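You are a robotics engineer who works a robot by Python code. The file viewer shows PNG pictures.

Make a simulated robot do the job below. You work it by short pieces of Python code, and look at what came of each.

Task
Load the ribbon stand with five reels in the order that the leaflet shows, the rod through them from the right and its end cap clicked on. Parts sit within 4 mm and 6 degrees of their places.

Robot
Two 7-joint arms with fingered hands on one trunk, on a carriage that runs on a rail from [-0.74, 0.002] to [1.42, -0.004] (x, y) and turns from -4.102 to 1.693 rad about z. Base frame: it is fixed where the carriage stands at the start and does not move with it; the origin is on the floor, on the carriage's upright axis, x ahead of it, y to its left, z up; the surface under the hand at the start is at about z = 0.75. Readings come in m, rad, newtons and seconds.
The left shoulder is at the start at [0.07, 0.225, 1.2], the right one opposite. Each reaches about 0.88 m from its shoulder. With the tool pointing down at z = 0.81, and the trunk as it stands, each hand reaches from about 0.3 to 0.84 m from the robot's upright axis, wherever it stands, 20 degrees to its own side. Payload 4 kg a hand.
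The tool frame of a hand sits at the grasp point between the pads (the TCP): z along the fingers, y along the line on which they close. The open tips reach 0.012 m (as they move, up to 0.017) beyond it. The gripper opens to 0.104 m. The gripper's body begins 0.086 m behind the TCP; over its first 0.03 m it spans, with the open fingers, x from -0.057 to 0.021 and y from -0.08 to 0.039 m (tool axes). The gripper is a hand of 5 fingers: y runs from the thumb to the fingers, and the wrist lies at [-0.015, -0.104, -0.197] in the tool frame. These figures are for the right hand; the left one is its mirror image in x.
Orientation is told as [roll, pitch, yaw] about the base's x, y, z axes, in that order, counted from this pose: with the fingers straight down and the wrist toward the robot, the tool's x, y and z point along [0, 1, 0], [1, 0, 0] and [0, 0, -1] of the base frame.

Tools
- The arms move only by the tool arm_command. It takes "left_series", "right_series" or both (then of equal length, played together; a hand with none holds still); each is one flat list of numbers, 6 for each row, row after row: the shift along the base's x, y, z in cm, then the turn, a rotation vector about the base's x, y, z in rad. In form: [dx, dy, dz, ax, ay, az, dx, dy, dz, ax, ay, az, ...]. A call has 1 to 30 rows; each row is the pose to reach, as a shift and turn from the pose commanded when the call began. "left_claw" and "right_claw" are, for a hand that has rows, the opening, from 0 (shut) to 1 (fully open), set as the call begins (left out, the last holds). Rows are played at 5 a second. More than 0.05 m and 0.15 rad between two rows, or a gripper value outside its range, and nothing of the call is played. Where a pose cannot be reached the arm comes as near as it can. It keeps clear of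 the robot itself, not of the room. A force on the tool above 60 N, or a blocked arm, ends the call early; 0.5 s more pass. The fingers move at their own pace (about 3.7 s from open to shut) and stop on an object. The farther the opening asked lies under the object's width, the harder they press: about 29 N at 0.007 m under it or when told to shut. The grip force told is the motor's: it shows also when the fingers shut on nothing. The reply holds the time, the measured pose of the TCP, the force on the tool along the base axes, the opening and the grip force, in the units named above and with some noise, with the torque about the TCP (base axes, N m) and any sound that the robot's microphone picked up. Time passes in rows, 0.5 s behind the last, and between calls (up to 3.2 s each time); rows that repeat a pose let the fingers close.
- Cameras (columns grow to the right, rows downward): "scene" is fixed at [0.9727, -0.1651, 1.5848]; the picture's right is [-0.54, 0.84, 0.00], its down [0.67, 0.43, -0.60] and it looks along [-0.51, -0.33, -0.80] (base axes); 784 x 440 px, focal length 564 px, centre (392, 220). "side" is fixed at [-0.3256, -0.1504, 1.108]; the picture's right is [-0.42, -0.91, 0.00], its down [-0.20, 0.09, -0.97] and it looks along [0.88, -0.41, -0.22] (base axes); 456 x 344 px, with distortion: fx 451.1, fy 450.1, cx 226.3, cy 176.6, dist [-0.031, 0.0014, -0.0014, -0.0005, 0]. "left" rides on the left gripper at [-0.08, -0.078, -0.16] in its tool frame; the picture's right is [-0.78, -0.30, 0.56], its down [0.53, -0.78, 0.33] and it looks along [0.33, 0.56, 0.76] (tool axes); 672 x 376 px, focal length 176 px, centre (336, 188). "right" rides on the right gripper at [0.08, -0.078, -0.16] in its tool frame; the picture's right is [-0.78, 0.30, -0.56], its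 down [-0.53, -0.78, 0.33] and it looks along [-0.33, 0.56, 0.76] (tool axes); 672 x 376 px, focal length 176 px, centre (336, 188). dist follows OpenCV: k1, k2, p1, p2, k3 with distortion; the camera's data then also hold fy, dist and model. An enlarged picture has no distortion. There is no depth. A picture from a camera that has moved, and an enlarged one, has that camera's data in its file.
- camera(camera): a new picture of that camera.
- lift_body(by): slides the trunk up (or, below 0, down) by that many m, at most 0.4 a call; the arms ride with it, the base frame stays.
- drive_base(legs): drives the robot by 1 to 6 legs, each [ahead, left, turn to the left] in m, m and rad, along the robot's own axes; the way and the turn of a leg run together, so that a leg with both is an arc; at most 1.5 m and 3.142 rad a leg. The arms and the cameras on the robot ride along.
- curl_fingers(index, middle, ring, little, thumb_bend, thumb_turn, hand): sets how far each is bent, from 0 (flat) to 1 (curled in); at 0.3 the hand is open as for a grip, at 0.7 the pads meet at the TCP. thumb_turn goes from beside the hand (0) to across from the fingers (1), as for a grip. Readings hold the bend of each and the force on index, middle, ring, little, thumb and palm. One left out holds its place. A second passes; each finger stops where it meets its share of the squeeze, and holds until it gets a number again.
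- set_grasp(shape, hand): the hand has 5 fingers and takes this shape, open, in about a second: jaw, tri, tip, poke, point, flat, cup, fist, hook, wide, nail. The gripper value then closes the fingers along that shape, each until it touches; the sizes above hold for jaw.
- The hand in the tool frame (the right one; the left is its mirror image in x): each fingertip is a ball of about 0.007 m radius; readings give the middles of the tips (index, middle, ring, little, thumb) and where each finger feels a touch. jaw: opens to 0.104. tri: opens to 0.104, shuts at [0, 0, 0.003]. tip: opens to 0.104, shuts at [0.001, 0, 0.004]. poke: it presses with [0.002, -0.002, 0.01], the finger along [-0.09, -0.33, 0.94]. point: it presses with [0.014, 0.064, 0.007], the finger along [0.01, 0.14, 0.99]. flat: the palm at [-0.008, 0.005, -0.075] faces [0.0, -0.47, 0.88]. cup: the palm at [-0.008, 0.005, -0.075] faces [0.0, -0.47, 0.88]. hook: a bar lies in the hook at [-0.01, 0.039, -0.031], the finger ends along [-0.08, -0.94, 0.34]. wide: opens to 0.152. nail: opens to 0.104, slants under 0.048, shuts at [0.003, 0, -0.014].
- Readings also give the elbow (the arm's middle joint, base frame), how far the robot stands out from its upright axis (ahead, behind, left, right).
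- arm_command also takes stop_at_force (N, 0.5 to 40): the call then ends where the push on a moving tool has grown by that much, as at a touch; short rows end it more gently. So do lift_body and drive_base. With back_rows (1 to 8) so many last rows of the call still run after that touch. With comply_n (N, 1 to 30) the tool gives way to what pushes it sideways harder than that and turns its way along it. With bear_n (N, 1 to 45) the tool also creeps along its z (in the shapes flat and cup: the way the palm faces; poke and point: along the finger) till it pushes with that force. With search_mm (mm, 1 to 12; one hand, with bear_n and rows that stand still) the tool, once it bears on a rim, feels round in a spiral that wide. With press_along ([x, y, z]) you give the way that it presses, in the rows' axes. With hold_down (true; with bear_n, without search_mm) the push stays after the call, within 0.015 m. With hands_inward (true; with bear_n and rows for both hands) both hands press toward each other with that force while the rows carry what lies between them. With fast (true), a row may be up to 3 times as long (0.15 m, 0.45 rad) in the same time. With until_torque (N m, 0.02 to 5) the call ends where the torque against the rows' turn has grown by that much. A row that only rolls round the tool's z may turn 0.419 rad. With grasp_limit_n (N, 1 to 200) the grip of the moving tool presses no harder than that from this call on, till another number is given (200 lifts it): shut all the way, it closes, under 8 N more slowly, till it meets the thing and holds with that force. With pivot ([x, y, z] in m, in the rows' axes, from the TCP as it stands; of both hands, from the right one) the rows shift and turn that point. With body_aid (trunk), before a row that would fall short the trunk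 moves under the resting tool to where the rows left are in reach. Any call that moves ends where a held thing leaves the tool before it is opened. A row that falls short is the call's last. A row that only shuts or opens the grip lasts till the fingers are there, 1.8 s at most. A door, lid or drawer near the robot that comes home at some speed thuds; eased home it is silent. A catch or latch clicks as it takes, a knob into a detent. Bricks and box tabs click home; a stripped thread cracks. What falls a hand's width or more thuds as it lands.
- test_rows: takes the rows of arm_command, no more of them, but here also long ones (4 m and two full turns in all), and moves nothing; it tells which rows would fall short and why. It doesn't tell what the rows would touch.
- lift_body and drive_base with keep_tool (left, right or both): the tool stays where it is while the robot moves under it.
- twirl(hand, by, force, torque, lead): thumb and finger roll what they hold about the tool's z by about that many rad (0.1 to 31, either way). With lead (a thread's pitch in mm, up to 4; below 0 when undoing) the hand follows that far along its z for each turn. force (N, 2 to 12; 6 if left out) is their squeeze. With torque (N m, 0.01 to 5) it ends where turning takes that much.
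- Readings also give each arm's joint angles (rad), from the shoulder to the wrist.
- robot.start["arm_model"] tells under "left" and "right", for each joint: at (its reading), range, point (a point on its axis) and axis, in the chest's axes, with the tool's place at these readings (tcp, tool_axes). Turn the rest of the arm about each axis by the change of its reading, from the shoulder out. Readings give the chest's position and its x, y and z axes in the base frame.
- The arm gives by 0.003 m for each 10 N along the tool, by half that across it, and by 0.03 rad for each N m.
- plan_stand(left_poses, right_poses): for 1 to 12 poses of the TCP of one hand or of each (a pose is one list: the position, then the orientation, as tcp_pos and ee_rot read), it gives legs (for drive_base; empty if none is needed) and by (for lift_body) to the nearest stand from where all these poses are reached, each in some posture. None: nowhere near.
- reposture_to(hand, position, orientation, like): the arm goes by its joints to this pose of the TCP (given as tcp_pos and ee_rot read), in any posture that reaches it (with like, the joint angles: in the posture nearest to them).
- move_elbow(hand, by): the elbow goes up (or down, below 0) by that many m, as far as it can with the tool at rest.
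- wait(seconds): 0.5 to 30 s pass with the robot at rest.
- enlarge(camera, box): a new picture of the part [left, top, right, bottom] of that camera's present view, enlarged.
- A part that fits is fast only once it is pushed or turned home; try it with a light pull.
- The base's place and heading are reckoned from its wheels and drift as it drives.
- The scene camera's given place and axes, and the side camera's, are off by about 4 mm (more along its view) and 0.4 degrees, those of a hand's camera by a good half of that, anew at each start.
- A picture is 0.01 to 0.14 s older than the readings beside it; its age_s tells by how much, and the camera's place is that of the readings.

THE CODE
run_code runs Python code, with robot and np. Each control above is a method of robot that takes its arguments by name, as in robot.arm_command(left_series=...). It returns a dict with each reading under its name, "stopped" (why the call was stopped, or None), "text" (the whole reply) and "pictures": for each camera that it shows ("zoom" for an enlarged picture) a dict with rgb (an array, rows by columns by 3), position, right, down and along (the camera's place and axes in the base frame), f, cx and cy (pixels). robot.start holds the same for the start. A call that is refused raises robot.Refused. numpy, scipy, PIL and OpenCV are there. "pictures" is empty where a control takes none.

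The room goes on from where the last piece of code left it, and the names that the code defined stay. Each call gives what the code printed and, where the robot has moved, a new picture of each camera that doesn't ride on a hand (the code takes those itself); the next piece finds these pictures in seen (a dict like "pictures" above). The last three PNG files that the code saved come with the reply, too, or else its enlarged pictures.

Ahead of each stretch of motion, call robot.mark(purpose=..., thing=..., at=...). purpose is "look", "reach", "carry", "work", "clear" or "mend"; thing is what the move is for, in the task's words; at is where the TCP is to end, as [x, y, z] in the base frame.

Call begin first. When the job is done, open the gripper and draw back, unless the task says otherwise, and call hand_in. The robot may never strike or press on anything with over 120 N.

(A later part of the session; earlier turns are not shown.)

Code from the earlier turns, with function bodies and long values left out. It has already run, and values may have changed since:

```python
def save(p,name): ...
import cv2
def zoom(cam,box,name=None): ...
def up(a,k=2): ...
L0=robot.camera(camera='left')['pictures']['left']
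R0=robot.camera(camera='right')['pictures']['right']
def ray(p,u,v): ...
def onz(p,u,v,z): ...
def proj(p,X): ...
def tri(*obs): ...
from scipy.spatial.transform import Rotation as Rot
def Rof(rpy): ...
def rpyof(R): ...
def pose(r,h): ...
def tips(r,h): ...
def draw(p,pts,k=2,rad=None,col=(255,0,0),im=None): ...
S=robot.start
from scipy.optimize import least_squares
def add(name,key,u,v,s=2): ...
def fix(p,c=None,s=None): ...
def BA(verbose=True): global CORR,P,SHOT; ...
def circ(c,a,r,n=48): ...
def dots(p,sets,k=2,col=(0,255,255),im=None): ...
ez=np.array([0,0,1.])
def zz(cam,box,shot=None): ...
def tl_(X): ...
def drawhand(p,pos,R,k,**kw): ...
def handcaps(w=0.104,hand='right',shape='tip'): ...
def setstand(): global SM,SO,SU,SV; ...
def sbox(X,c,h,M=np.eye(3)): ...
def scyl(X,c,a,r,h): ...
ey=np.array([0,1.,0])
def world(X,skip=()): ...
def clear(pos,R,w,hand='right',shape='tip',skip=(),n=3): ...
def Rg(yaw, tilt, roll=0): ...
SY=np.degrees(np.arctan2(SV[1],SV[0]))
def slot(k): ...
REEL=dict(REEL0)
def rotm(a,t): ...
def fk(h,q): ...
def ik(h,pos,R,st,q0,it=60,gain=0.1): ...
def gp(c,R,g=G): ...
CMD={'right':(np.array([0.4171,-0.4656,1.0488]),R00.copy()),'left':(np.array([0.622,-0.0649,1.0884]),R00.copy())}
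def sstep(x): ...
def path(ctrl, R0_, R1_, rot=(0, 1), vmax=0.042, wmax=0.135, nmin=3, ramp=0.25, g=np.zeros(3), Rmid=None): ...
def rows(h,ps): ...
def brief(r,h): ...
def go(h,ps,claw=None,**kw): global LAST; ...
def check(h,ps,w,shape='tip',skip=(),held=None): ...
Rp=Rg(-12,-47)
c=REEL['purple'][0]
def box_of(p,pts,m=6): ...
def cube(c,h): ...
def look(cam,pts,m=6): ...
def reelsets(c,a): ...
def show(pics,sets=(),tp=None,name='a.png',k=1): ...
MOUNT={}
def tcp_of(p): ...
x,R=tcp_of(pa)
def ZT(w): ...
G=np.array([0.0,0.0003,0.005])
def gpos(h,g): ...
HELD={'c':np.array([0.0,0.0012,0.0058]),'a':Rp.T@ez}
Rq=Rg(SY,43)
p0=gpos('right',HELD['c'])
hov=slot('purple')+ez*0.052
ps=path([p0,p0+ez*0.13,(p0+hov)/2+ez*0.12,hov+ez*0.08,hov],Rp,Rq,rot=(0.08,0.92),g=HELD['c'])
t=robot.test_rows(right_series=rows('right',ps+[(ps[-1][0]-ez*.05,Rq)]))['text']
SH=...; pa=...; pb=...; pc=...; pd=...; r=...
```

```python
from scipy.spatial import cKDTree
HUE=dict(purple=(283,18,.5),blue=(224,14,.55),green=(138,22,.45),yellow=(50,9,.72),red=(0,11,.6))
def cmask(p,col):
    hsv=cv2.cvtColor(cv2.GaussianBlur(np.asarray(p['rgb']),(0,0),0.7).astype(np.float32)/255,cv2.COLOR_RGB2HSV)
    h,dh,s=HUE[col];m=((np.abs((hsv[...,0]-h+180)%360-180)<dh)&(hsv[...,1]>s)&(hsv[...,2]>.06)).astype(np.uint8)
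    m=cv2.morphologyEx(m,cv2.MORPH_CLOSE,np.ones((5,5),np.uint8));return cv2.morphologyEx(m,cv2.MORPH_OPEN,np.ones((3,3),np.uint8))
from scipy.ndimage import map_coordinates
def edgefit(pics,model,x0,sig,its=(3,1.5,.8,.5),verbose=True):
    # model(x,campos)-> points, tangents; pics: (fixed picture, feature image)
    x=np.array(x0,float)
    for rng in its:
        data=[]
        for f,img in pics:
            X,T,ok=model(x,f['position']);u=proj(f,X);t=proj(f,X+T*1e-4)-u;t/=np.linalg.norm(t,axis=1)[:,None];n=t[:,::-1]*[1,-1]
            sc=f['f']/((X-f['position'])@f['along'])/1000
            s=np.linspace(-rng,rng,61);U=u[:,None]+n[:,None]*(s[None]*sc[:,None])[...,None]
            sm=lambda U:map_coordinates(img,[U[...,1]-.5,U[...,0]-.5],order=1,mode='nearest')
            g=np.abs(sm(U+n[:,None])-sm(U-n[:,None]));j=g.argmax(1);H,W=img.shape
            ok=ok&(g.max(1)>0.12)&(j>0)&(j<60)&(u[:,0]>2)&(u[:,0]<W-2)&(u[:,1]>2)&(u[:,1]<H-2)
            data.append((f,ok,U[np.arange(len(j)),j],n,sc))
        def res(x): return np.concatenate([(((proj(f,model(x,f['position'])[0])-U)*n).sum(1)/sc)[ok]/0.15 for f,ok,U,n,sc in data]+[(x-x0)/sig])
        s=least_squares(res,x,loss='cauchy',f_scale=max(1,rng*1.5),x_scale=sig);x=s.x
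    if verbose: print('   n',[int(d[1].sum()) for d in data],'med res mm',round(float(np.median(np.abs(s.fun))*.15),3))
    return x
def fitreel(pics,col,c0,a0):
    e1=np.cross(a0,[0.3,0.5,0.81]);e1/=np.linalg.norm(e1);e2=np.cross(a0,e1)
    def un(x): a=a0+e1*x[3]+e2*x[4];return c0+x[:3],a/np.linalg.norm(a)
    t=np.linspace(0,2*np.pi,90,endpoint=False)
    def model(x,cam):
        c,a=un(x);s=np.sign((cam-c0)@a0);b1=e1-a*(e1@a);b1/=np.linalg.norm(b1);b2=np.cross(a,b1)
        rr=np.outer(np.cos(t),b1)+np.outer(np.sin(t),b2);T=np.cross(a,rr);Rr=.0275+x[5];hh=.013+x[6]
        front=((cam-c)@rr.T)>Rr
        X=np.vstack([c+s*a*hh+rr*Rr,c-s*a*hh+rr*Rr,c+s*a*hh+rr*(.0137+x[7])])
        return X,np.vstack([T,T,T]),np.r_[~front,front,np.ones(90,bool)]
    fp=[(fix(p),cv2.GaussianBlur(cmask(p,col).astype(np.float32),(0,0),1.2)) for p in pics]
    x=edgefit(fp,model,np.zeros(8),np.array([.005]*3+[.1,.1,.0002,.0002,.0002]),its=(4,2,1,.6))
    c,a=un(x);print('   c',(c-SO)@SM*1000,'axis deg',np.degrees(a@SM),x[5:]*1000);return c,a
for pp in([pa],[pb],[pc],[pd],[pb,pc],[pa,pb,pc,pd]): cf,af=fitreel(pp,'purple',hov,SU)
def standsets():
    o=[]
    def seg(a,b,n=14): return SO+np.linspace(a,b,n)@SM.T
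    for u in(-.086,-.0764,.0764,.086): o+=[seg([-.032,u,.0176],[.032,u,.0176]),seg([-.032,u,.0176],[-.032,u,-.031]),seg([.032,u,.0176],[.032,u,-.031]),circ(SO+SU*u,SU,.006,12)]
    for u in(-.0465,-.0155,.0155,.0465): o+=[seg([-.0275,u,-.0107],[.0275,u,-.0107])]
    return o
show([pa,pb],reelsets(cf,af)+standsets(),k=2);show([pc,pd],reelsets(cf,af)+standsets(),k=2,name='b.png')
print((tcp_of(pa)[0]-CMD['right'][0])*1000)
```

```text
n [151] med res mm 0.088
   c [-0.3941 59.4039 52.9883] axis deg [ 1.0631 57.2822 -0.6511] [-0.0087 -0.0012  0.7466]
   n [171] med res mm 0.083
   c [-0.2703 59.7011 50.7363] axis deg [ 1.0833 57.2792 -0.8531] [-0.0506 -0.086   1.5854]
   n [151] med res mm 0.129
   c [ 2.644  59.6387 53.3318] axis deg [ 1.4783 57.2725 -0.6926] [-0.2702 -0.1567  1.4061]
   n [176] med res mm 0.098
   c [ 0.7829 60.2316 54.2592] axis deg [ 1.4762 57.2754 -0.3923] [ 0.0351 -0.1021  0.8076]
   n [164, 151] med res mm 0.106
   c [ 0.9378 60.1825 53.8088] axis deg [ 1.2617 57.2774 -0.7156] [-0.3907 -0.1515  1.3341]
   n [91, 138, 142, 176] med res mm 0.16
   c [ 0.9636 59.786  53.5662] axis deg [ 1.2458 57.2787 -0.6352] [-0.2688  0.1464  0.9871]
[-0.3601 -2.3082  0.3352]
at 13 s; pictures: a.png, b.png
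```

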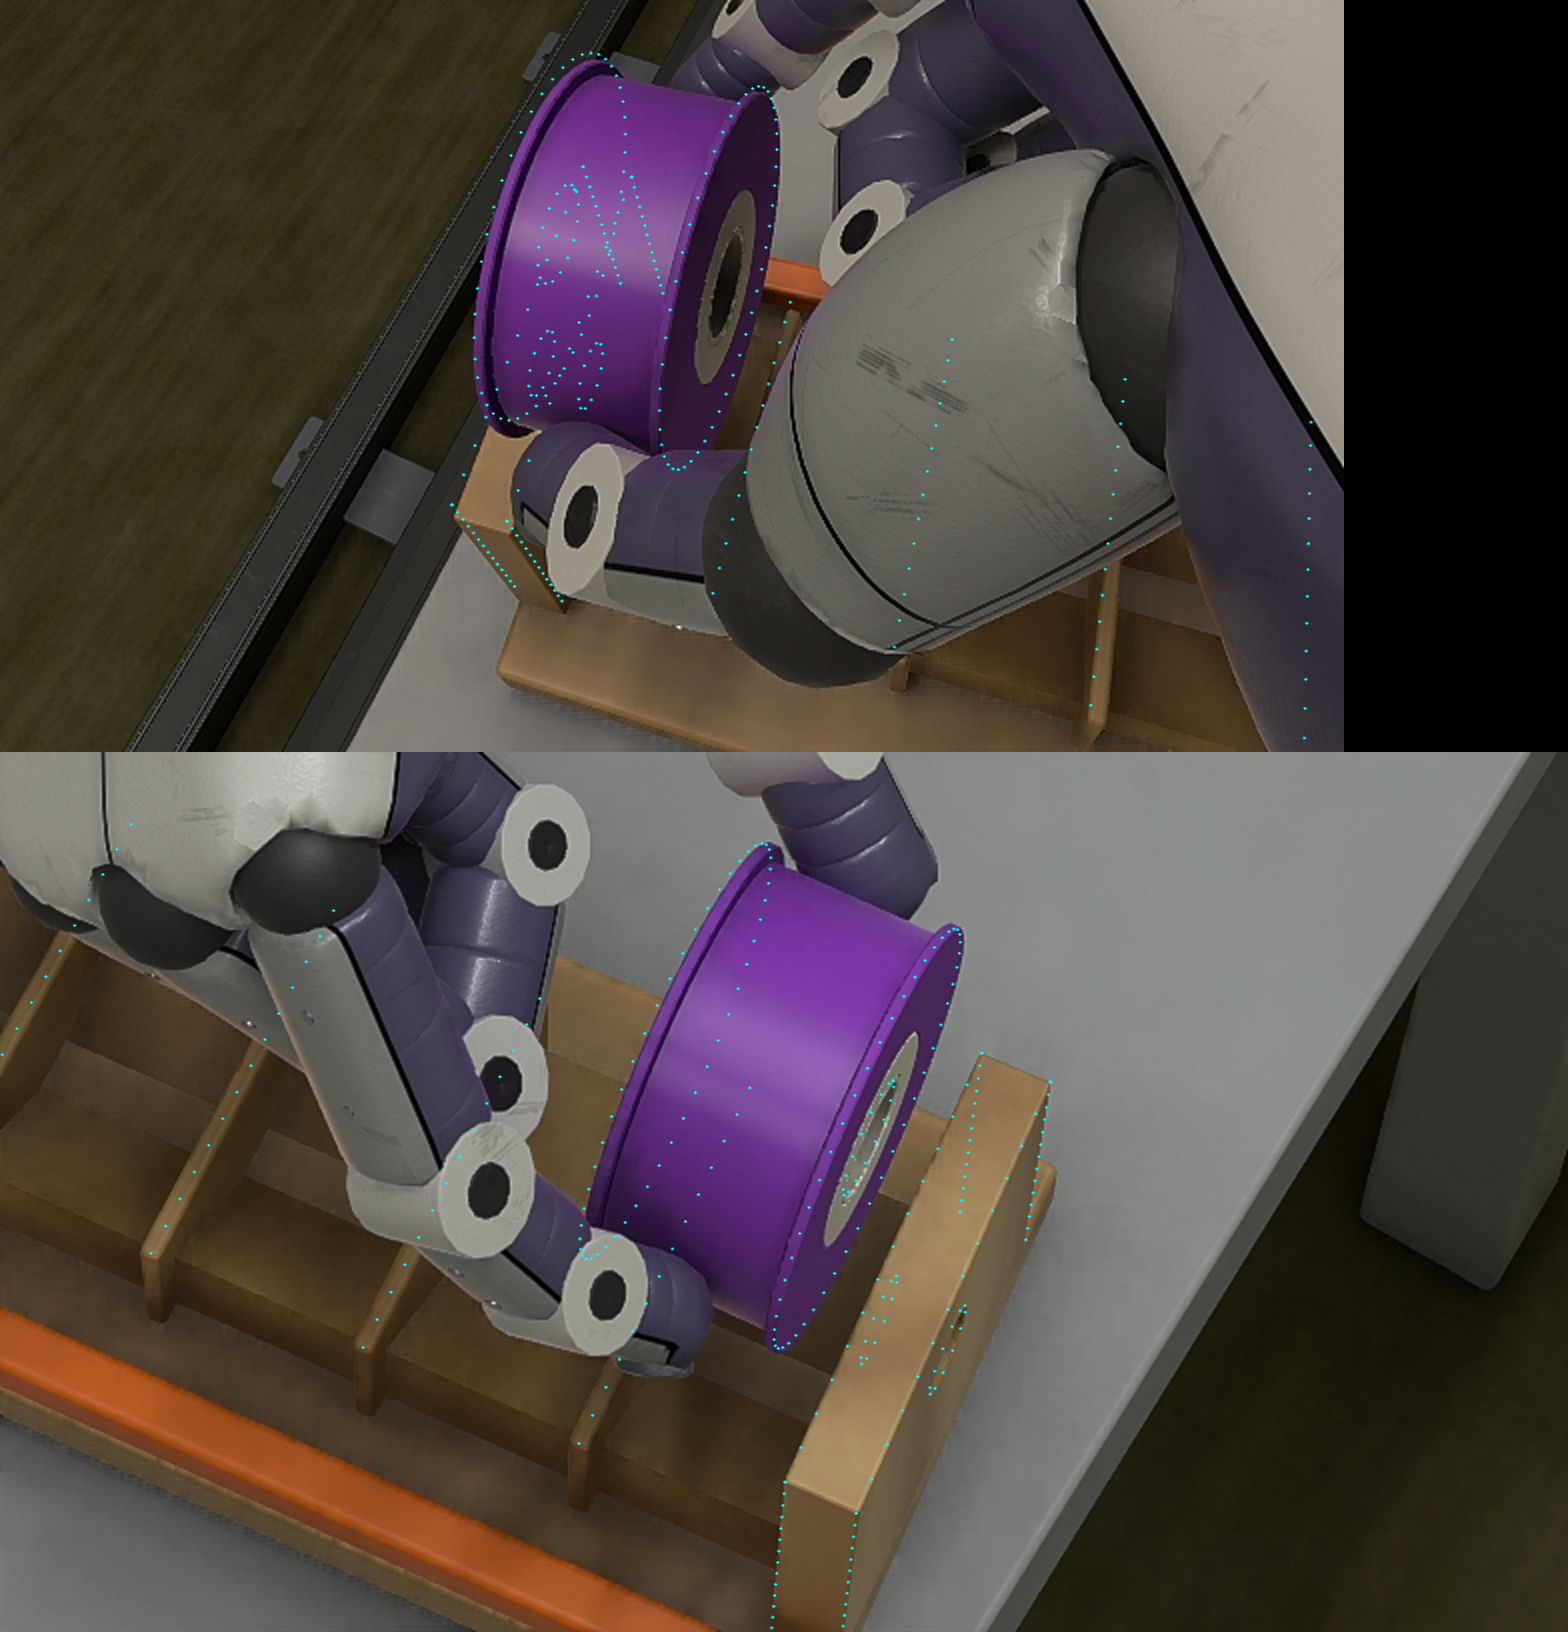

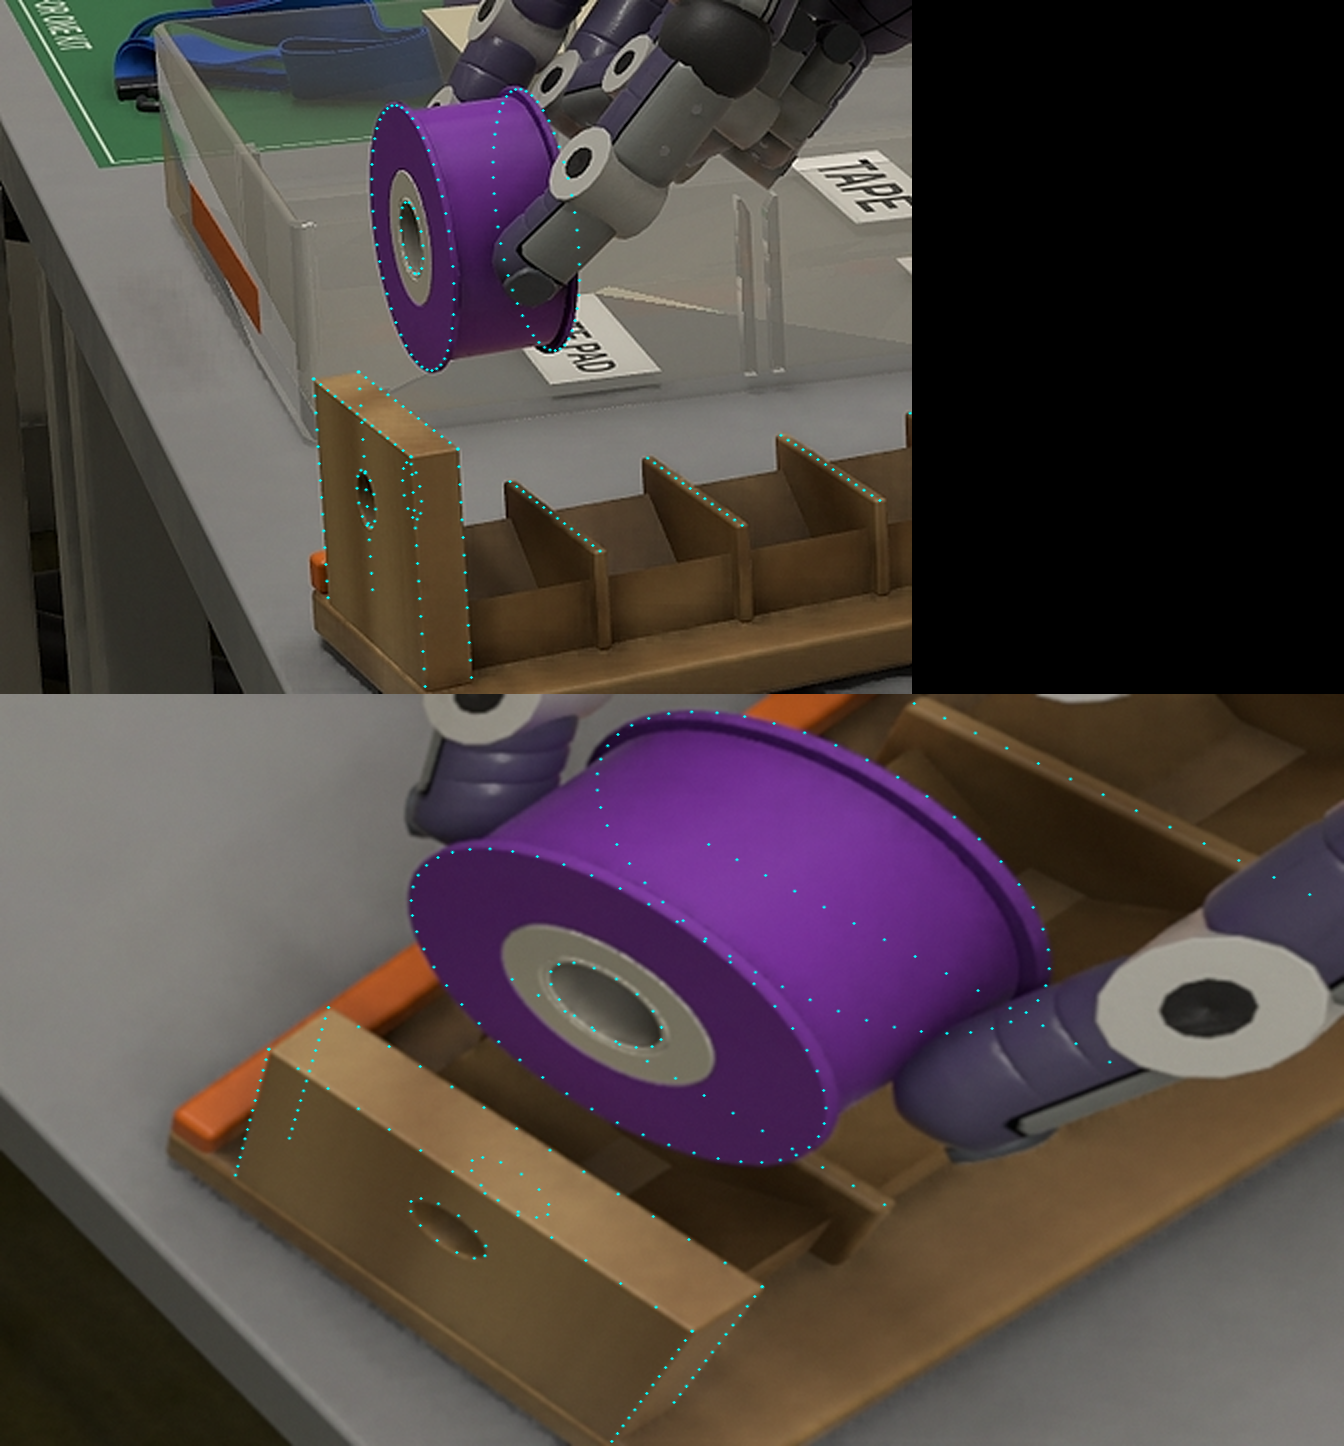

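```python
def align(a,b):
    v=np.cross(a,b);s=np.linalg.norm(v);return rotm(v/(s+1e-12),np.arctan2(s,a@b))
def held_from(h,cf): return CMD[h][1].T@(cf-CMD[h][0])
g=held_from('right',cf);Rn=align(af,SU)@CMD['right'][1]
tgt=slot('purple')-SU*0.0006+ez*0.021
ps=path([cf,tgt+ez*0.032,tgt+ez*0.028,tgt+ez*0.015,tgt],CMD['right'][1],Rn,rot=(0,.4),vmax=0.006,g=g)
r=go('right',ps,stop_at_force=5)
SH+=1
def views(c,h=.05): return [look(k,cube(c,h)) for k in('right','scene','side','left')]
V=views(tgt)
import inspect
cf,af=fitreel(V[1:],'purple',tgt,SU);print((tcp_of(V[0])[0]-CMD['right'][0])*1000)
show(V[1:],reelsets(cf,af),k=1)
```

```text
t 15.1 stopped None | pos [ 0.6611 -0.3315  0.8164] err mm [-0.3659  0.2133 -1.2991] rot err [-0.0004  0.0051 -0.0042]
  F [0.5, 0.0, -0.3] M [-0.01, -0.03, 0.01] w 0.0473 grip 17.7 [17.2, 0.0, 0.1, 0.0, 17.3, 0.0] q [0.754, 0.63, -0.447, 0.752, 1.703, -1.101, -0.384] chest [-0.0004, -0.0001, 1.2003]
  tips [[0.0015, 0.0333, 0.0039], [-0.0089, -0.0026, -0.0582], [-0.0253, -0.0046, -0.065], [-0.037, -0.0066, -0.071], [-0.0006, -0.0312, 0.0027]] bend [0.5, 1.0, 1.0, 1.0, 0.55, 1.0]
   right_touch [[0.0013, 0.0289, 0.0046], None, None, None, [-0.0016, -0.026, 0.0029]]
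   right joints allow a turn about the tool's z of [1.745, -0.349]
   n [94, 100, 104] med res mm 0.081
   c [-0.05   61.7023 20.6482] axis deg [-2.0294 57.2595  0.1956] [-0.039  -0.1956  0.7009]
[-0.6774 -0.9345 -0.9523]
at 15 s; pictures: scene, side, a.png
```

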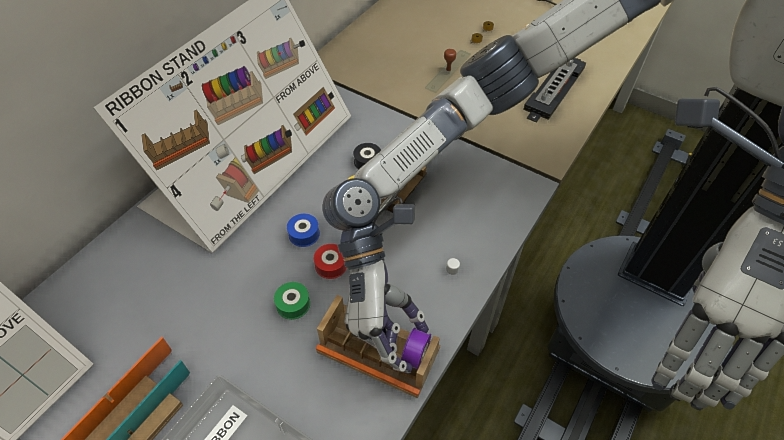

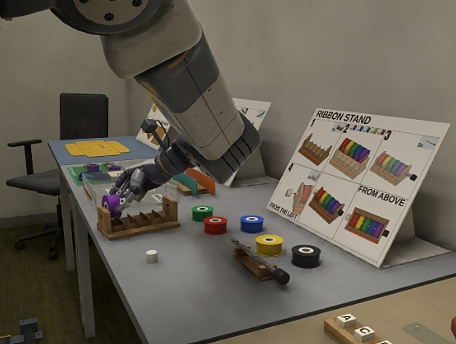

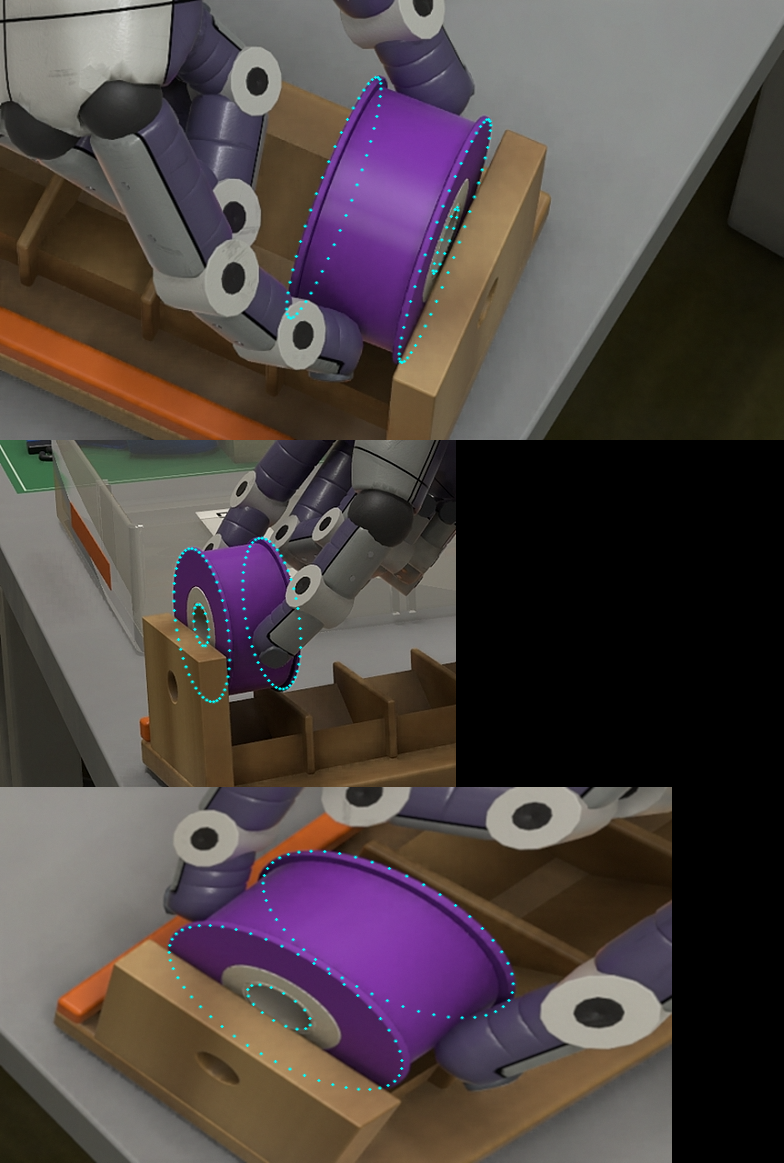

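```python
g=held_from('right',cf);Rn=rotm(ez,np.radians(-1.0))@CMD['right'][1];print(np.degrees(rotm(ez,np.radians(-1.0))@af@SM))
tgt=slot('purple')+SU*0.0001+ez*0.0012
ps=path([cf,tgt+ez*0.017,tgt],CMD['right'][1],Rn,rot=(0,.5),vmax=0.005,g=g)
r=go('right',ps,stop_at_force=5)
SH+=1
V=views(tgt)
cf,af=fitreel(V[1:],'purple',tgt,SU)
show(V[1:],reelsets(cf,af),k=1)
```

```text
[-1.0298 57.2862  0.1956]
t 16.7 stopped None | pos [ 0.6612 -0.3313  0.7985] err mm [-0.2213 -0.0188  0.2491] rot err [-0.      0.0031  0.0003]
  F [0.2, -0.6, 0.1] M [0.0, 0.0, -0.02] w 0.0473 grip 17.7 [17.1, 0.1, 0.1, 0.0, 17.0, 0.0] q [0.747, 0.604, -0.436, 0.698, 1.705, -1.082, -0.431] chest [-0.0005, -0.0001, 1.2003]
  tips [[0.0015, 0.0333, 0.0039], [-0.0089, -0.0026, -0.0582], [-0.0253, -0.0046, -0.065], [-0.037, -0.0066, -0.071], [0.001, -0.0307, 0.0033]] bend [0.5, 1.0, 1.0, 1.0, 0.55, 1.0]
   right_touch [[0.0002, 0.0301, 0.004], None, None, None, [0.001, -0.0259, 0.0023]]
   right joints allow a turn about the tool's z of [1.745, -0.175]
   n [154, 33, 58] med res mm 0.102
   c [ 0.123  61.0962  5.7016] axis deg [-0.464  56.8451 -7.1568] [-3.03   -0.0187  0.8073]
at 17 s; pictures: scene, side, a.png
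```

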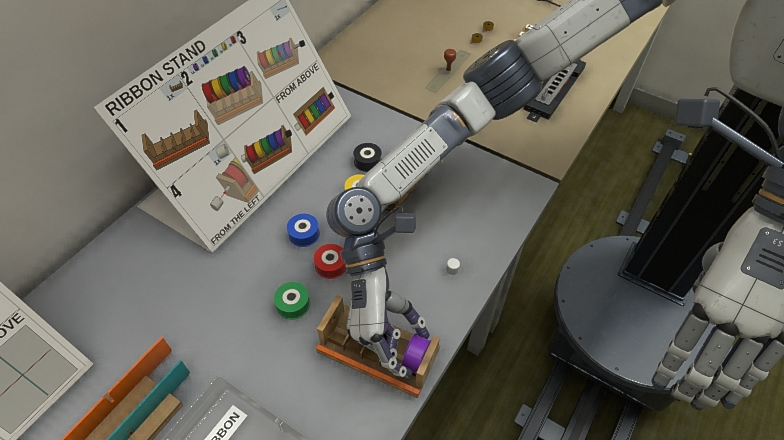

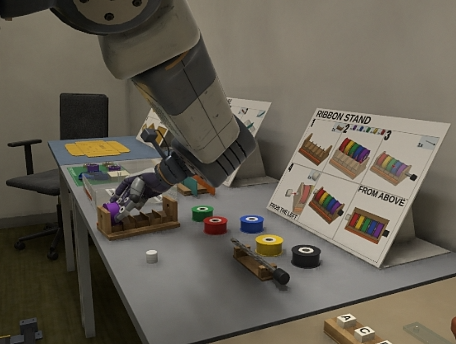

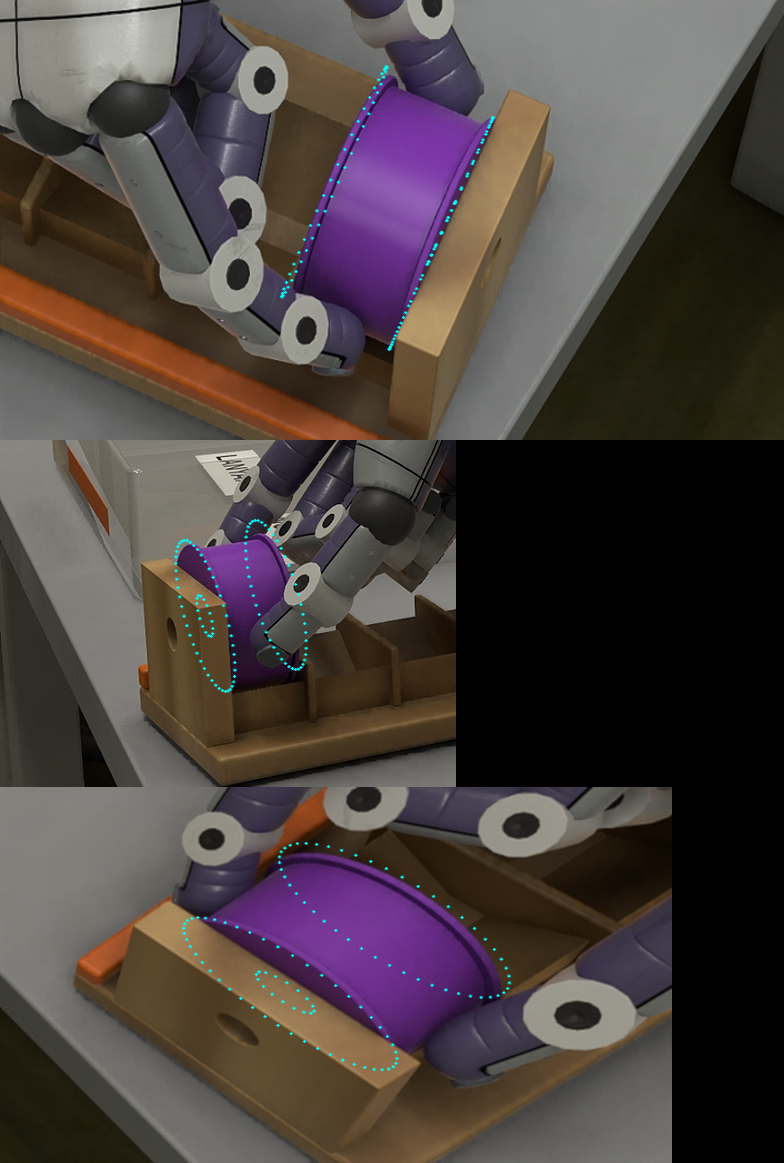

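```python
robot.mark(purpose='clear',thing='purple reel',at=[float(x) for x in CMD['right'][0]])
r=go('right',[CMD['right']],claw=0.66)
REEL['purple']=(slot('purple'),SU)
SH+=1
V=views(slot('purple'))
show(V[:2],reelsets(slot('purple'),SU),k=2);show(V[2:],reelsets(slot('purple'),SU),k=1,name='b.png')
```

```text
t 18.1 stopped None | pos [ 0.6613 -0.3312  0.7988] err mm [-0.1213  0.0812  0.5491] rot err [-0.0009  0.002   0.0013]
  F [-0.9, 0.5, 0.2] M [0.01, 0.01, 0.02] w 0.0707 grip 0.1 [0.0, 0.1, 0.0, 0.0, 0.1, 0.1] q [0.747, 0.604, -0.436, 0.7, 1.705, -1.082, -0.431] chest [-0.0005, -0.0001, 1.2003]
  tips [[-0.0002, 0.0413, 0.004], [-0.0095, -0.0033, -0.0468], [-0.0252, -0.0071, -0.0568], [-0.0365, -0.0091, -0.0626], [0.0003, -0.0437, 0.0034]] bend [0.43, 0.93, 0.96, 0.97, 0.43, 1.0]
   left_mean force [0.06, -0.04, 0.01]
   right_mean force [-0.24, -0.02, -0.23]
   right joints allow a turn about the tool's z of [1.745, -0.175]
at 18 s; pictures: scene, side, a.png, b.png
```

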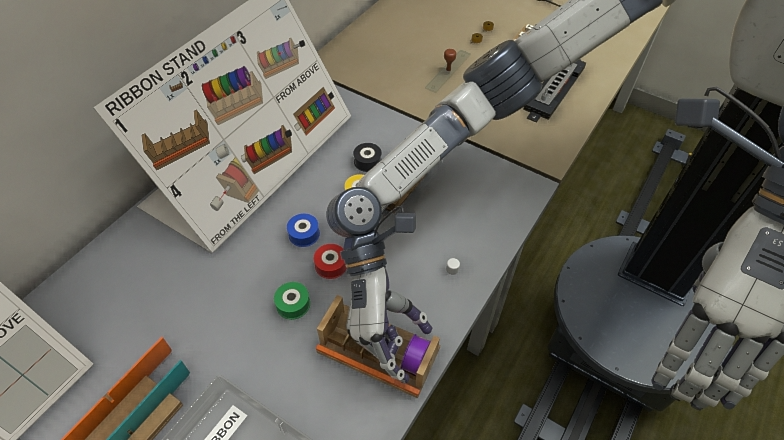

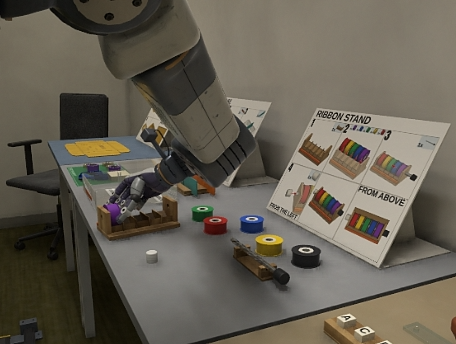

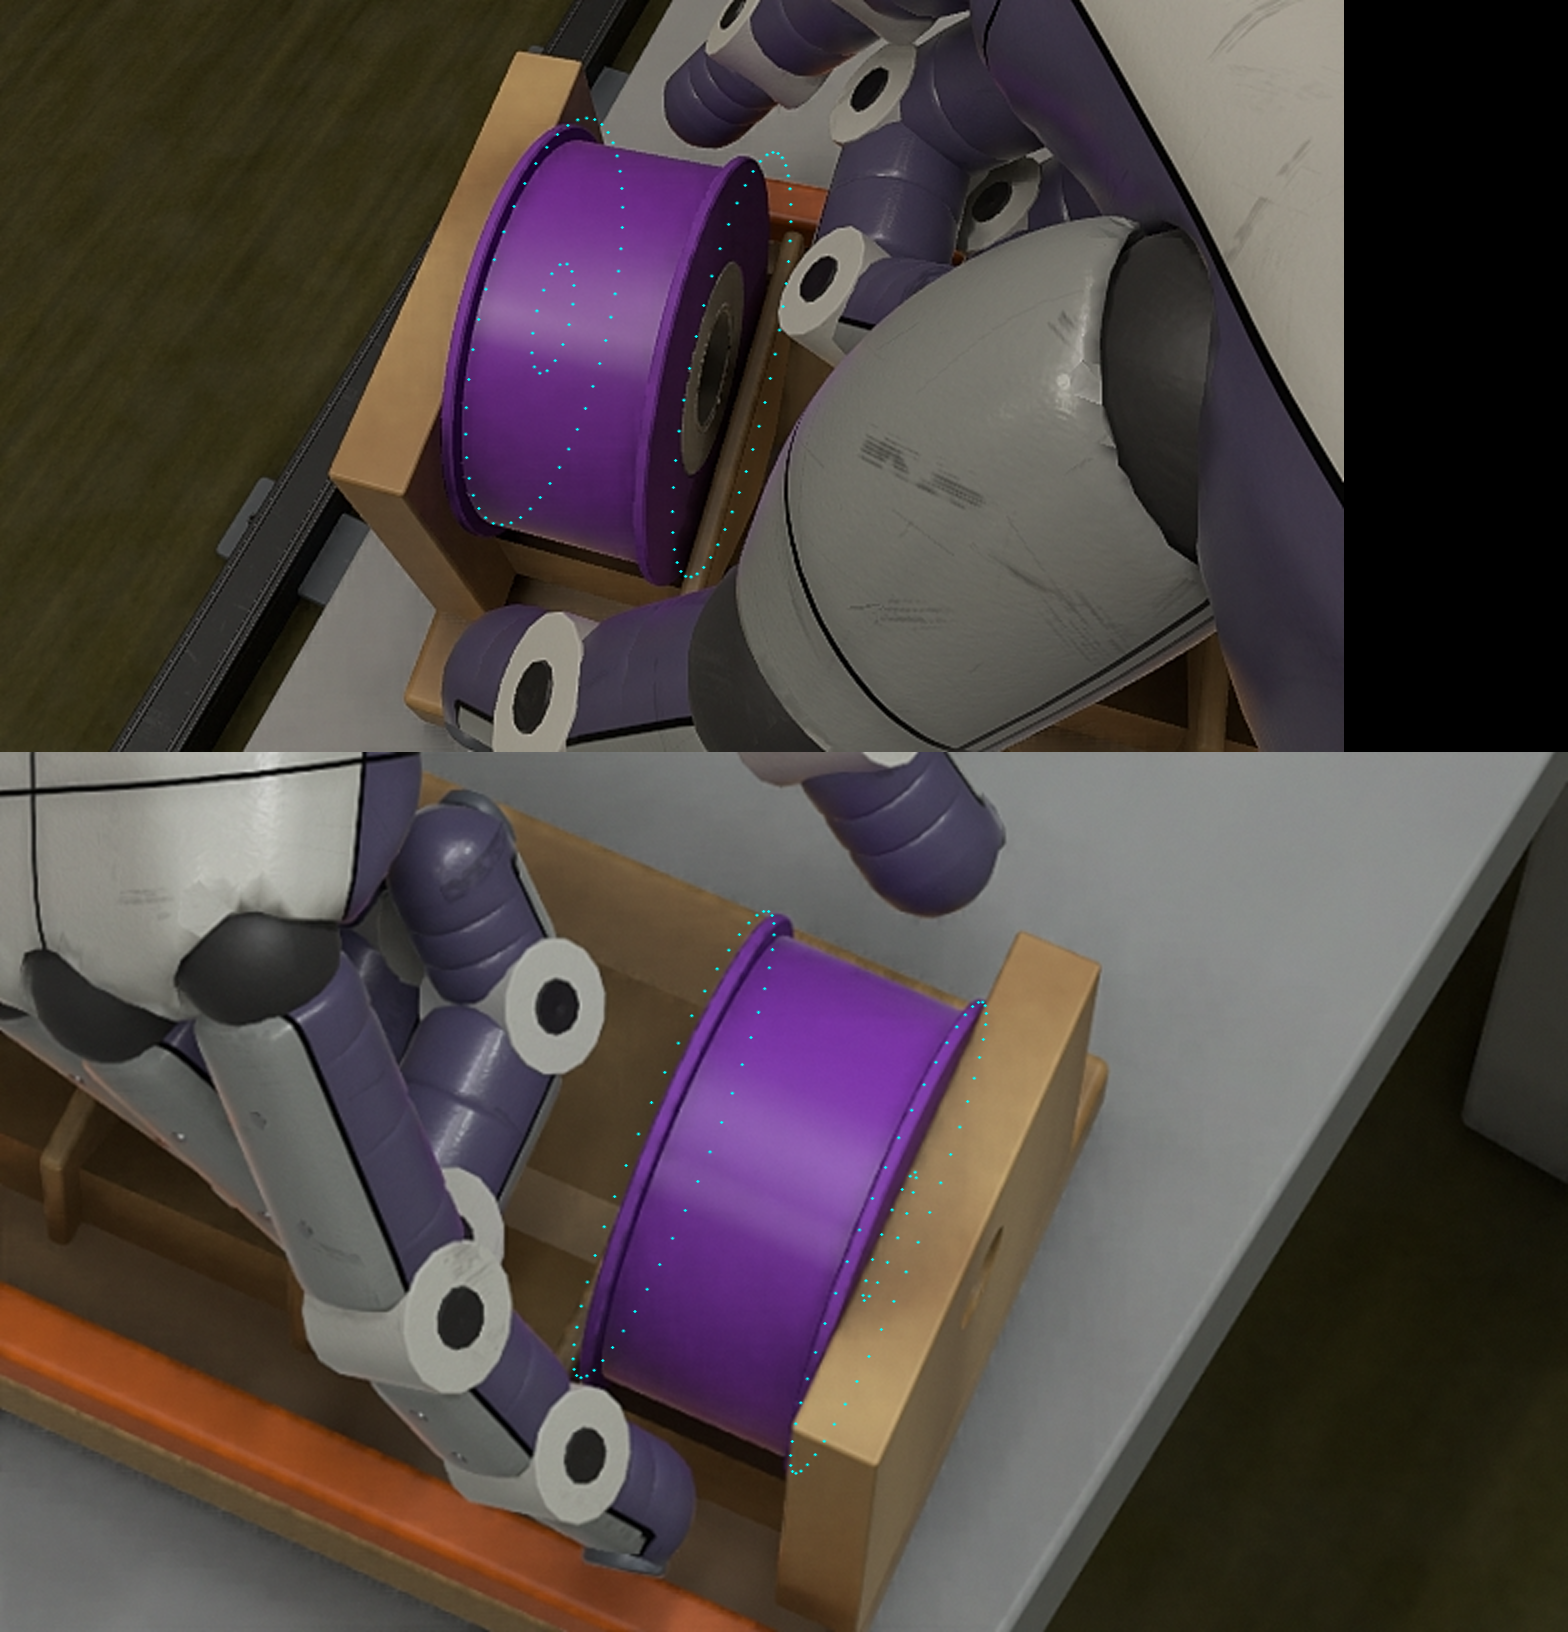

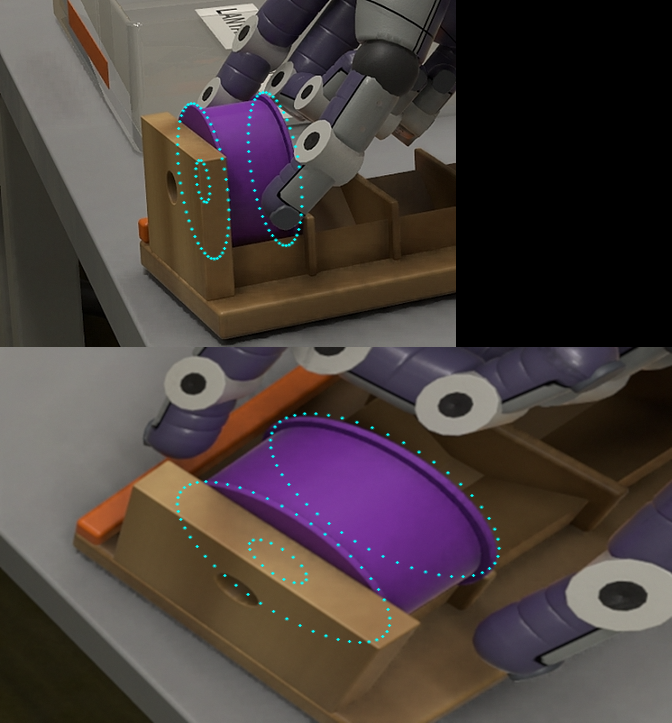

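```python
x,R=tcp_of(V[0]);f0=fix(V[0])
def onx(u,v,xx):
    o,d=ray(f0,u,v);o=R.T@(o-x);d=R.T@d;return o+d*(xx-o[0])/d[0]
print('mDIP',onx(818/2,280/2,-0.003),'mPIP',onx(869/2,90/2,-.004),'iDIP',onx(733/2,12/2,.0085),'tIP',onx(534/2,698/2,.0098),'rPIP',onx(992/2,202/2,-.023))
x,R=pose(r,'right');f0=fix(V[1])
print('scene mDIP',onx(557/2,254/2,-0.003),'iPIP',onx(460/2,(1318-752)/2,.0125),'iDIP',onx(585/2,(1455-752)/2,.0085))
def handcaps(w=0.104,hand='right',shape='tip'):
    k=(0.104-w)/0.104; zt=0.004
    yt=w/2+0.007
    b=np.interp(w,[0,.05,.056,.07,.104],[1,1,.45,.3,0])
    iM=[0.010,0.028,-0.079];iP=[0.005,0.044-0.012*k,-0.036+0.004*k*(2-k)];iD=[0.002,0.052-0.033*k,zt-0.015];iT=[0.0005,yt,zt]
    tC=[0.010,-0.030,-0.095];tM=[0.004,-0.042+0.014*k,-0.052+0.003*k];tI=[0.002,-0.0536+0.030*k,zt-0.021];tT=[0,-yt-.001,zt+.001]
    C=[(iM,iP,.009,'i1'),(iP,iD,.008,'i2'),(iD,iT,.007,'i3'),(tC,tM,.014,'t1'),(tM,tI,.009,'t2'),(tI,tT,.008,'t3')]
    mM=[-0.011,0.032,-0.076];A=np.array;dP=A([0,-.005,0])*b;dD=A([0,-.005,-.007])*b;dT=A([0,0,-.013])*b
    if shape=='tip': mP=A([-0.011,0.0347,-0.0303])+dP;mD=A([-0.01,0.006,-0.0276])+dD;mT=A([-0.0086,-0.0024,-0.0428])+dT
    else: mP=[-0.011,iP[1]+.008,iP[2]+.003];mD=[-0.011,iD[1]+.003,iD[2]];mT=[-0.011,yt,zt];C[1]=([.008]+iP[1:],[.007]+iD[1:],.008,'i2');C[2]=([.007]+iD[1:],[.006]+iT[1:],.007,'i3')
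    C+=[(mM,mP,.009,'m1'),(mP,mD,.0078,'m2'),(mD,mT,.007,'m3')]
    rP=A([-0.030,0.029,-0.035])+dP;rD=A([-0.027,0.002,-0.035])+dD;lP=A([-0.048,0.021,-0.043])+dP;lD=A([-0.042,0.0,-0.042])+dD
    C+=[([-0.030,0.028,-0.078],rP,.009,'r1'),(rP,rD,.008,'r2'),(rD,A([-0.0245,-0.0078,-0.0507])+dT,.007,'r3')]
    C+=[([-0.049,0.019,-0.081],lP,.0085,'l1'),(lP,lD,.008,'l2'),(lD,A([-0.037,-0.0078,-0.056])+dT,.007,'l3')]
    for x,y in [(0.008,0.024),(-0.011,0.027),(-0.028,0.024),(-0.044,0.014)]:
        C.append(([x,y,-0.083],[-0.015+(x+0.015)*0.75,-0.04,-0.115],.014,'palm'))
    C.append(([-0.015,-0.06,-0.138],[-0.015,-0.104,-0.197],.036,'wrist'))
    C.append(([-0.015,-0.104,-0.197],[-0.015,-0.104,-0.198],.05,'wrist2'))
    C.append(([0.084,-0.085,-0.17],[0.085,-0.086,-0.171],.022,'cam'))
    C.append(([0.084,-0.085,-0.178],[0.0,-0.08,-0.165],.008,'stalk'))
    pts=[];rad=[];nm=[]
    for a,b,r_,n in C:
        a=np.array(a);b=np.array(b);m=max(2,int(np.linalg.norm(b-a)/(0.4*r_))+1)
        for s in np.linspace(0,1,m): pts.append(a+(b-a)*s);rad.append(r_);nm.append(n)
    pts=np.array(pts)
    if hand=='left': pts=pts*[-1,1,1]
    return pts,np.array(rad),np.array(nm)
def GA(tilt,dt,da):
    R=Rg(0,tilt);return np.array([0,0.0005,0.004])+R.T@(ey*dt-ez*da)
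for tilt in (43,46):
  for dt,da in [(0,0),(.002,0),(.002,.002),(.003,.002)]:
    g=GA(tilt,dt,da);R=Rg(-65,tilt);Rq=Rg(SY,tilt-90)
    print(tilt,dt,da,g,clear(REEL['blue'][0]-R@g,R,0.068,n=2),clear(slot('blue')+ez*.002-Rq@g,Rq,0.05,n=2),clear(slot('blue')+ez*.002-Rq@g,Rq,0.068,n=2))
```

```text
mDIP [-0.003   0.0033 -0.0312] mPIP [-0.004   0.0323 -0.03  ] iDIP [ 0.0085  0.0452 -0.0114] tIP [ 0.0098 -0.0488 -0.0209] rPIP [-0.023   0.025  -0.0349]
scene mDIP [-0.003   0.0041 -0.0332] iPIP [ 0.0125  0.0465 -0.0381] iDIP [ 0.0085  0.0467 -0.0126]
43 0 0 [0.     0.0005 0.004 ] [(-1.9, 'blue', 'm2'), (6.3, 'table', 'l1')] [(0.3, 'purple', 'm2'), (5.2, 'Rwall', 't1')] [(-2.7, 'purple', 'm2'), (5.9, 'Rwall', 'i1')]
43 0.002 0 [0.0015 0.0005 0.0054] [(-0.7, 'blue', 'm2'), (6.3, 'table', 'l1')] [(2.3, 'purple', 'm2'), (6.8, 'Rwall', 'i1')] [(-0.7, 'purple', 'm2'), (7.4, 'Rwall', 'i1')]
43 0.002 0.002 [0.0001 0.0005 0.0068] [(0.8, 'blue', 'm2'), (8.3, 'table', 'l1')] [(1.9, 'purple', 'i2'), (5.7, 'Rwall', 'i1')] [(-0.7, 'purple', 'm2'), (6.4, 'Rwall', 'i1')]
43 0.003 0.002 [0.0008 0.0005 0.0075] [(1.5, 'blue', 'm2'), (8.3, 'table', 'l1')] [(2.2, 'purple', 'i2'), (6.6, 'Rwall', 'i1')] [(0.3, 'purple', 'm2'), (7.3, 'Rwall', 'i1')]
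46 0 0 [0.     0.0005 0.004 ] [(-2.6, 'blue', 'm2'), (2.8, 'table', 'l1')] [(1.3, 'purple', 'm2'), (7.5, 'Rwall', 'i1')] [(-1.5, 'purple', 'm2'), (8.1, 'Rwall', 'i1')]
46 0.002 0 [0.0014 0.0005 0.0054] [(-0.9, 'blue', 'm2'), (2.8, 'table', 'l1')] [(3.2, 'purple', 'i2'), (9.1, 'Rwall', 'i1')] [(0.4, 'purple', 'm2'), (9.6, 'Rwall', 'i1')]
46 0.002 0.002 [-0.      0.0005  0.0068] [(0.2, 'blue', 'm2'), (4.8, 'table', 'l1')] [(2.3, 'purple', 'i2'), (8.0, 'Rwall', 'i1')] [(0.2, 'purple', 'm2'), (8.6, 'Rwall', 'i1')]
46 0.003 0.002 [0.0006 0.0005 0.0075] [(1.0, 'blue', 'm2'), (4.8, 'table', 'l1')] [(2.6, 'purple', 'i2'), (8.7, 'Rwall', 'i1')] [(1.2, 'purple', 'm2'), (9.4, 'Rwall', 'i1')]
at 18 s; pictures: none, as the robot has not moved
```

```python
TILT=45.5;G=GA(TILT,.004,.002)
def reach_plan(k,yaw,back):
    Rp=Rg(yaw,TILT);c=REEL[k][0];p0=gpos('right',G);hov=c+ez*0.03
    ps=path([p0,p0+ez*0.10+back,(p0+hov)/2+ez*0.09,hov+ez*0.08,hov],CMD['right'][1],Rp,rot=(0.12,0.88),g=G,vmax=0.036)
    check('right',ps,0.067);return ps,Rp,c
ps,Rp,c=reach_plan('blue',-58,-SU*0.01)
print([clear(p,R,0.067,n=1)[0] for p,R in ps])
robot.mark(purpose='reach',thing='blue reel',at=[float(x) for x in c-Rp@G])
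r=go('right',ps)
SH+=1
pa=look('right',cube(c+ez*.02,.06))
cf,af=fitreel([pa],'blue',c,ez);print((cf-c)*1000,(tcp_of(pa)[0]-CMD['right'][0])*1000)
show([pa],reelsets(c,ez),tips(r,'right')[[0,4]],k=2)
```

```text
18 rows; clearance [(4.0, 'purple', 'i3', 0), (5.5, 'purple', 'i3', 1), (12.7, 'purple', 'i3', 2)]
   every row is in reach
right fingertips at the last pose, as now bent (base frame): [[0.575, -0.664, 0.795], [0.515, -0.649, 0.825], [0.497, -0.656, 0.82], [0.486, -0.661, 0.817], [0.53, -0.594, 0.796]]
[(4.0, 'purple', 'i3'), (5.5, 'purple', 'i3'), (12.7, 'purple', 'i3'), (27.5, 'purple', 'i3'), (45.4, 'Lwall', 'l1'), (49.4, 'Lwall', 'l1'), (59.7, 'Lwall', 'l1'), (56.3, 'Lwall', 'i3'), (58.3, 'Lwall', 'i3'), (70.0, 'Lwall', 'i3'), (84.7, 'blue', 'l1'), (78.7, 'blue', 'l1'), (70.5, 'blue', 'l1'), (59.7, 'blue', 'l1'), (40.9, 'blue', 'i3'), (24.3, 'blue', 't3'), (16.6, 'blue', 't3'), (15.4, 'blue', 't3')]
t 22.0 stopped None | pos [ 0.551  -0.6313  0.7978] err mm [ 0.6347  0.2161 -0.1554] rot err [-0.0034  0.0016  0.0053]
  F [-0.1, 0.6, -0.4] M [0.02, -0.01, 0.0] w 0.0707 grip 0.1 [0.0, 0.1, 0.0, 0.0, 0.1, 0.0] q [0.003, 1.169, -0.318, 1.203, 1.223, -0.176, 1.096] chest [-0.0005, -0.0001, 1.1997]
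  tips [[-0.0002, 0.0413, 0.004], [-0.0095, -0.0033, -0.0468], [-0.0249, -0.0064, -0.0566], [-0.0373, -0.0078, -0.0626], [0.0003, -0.0437, 0.0034]] bend [0.43, 0.93, 0.95, 0.96, 0.43, 1.0]
   right joints allow a turn about the tool's z of [1.92, 0.0]
   n [157] med res mm 0.044
   c [-150.0334 -219.1639  -18.2326] axis deg [ 0.5299  0.077  57.2933] [ -0.0022 -12.1242   0.5036]
[-4.4942  0.6526 12.6588] [-2.5292 -0.3971 -0.7315]
at 22 s; pictures: scene, side, a.png
```

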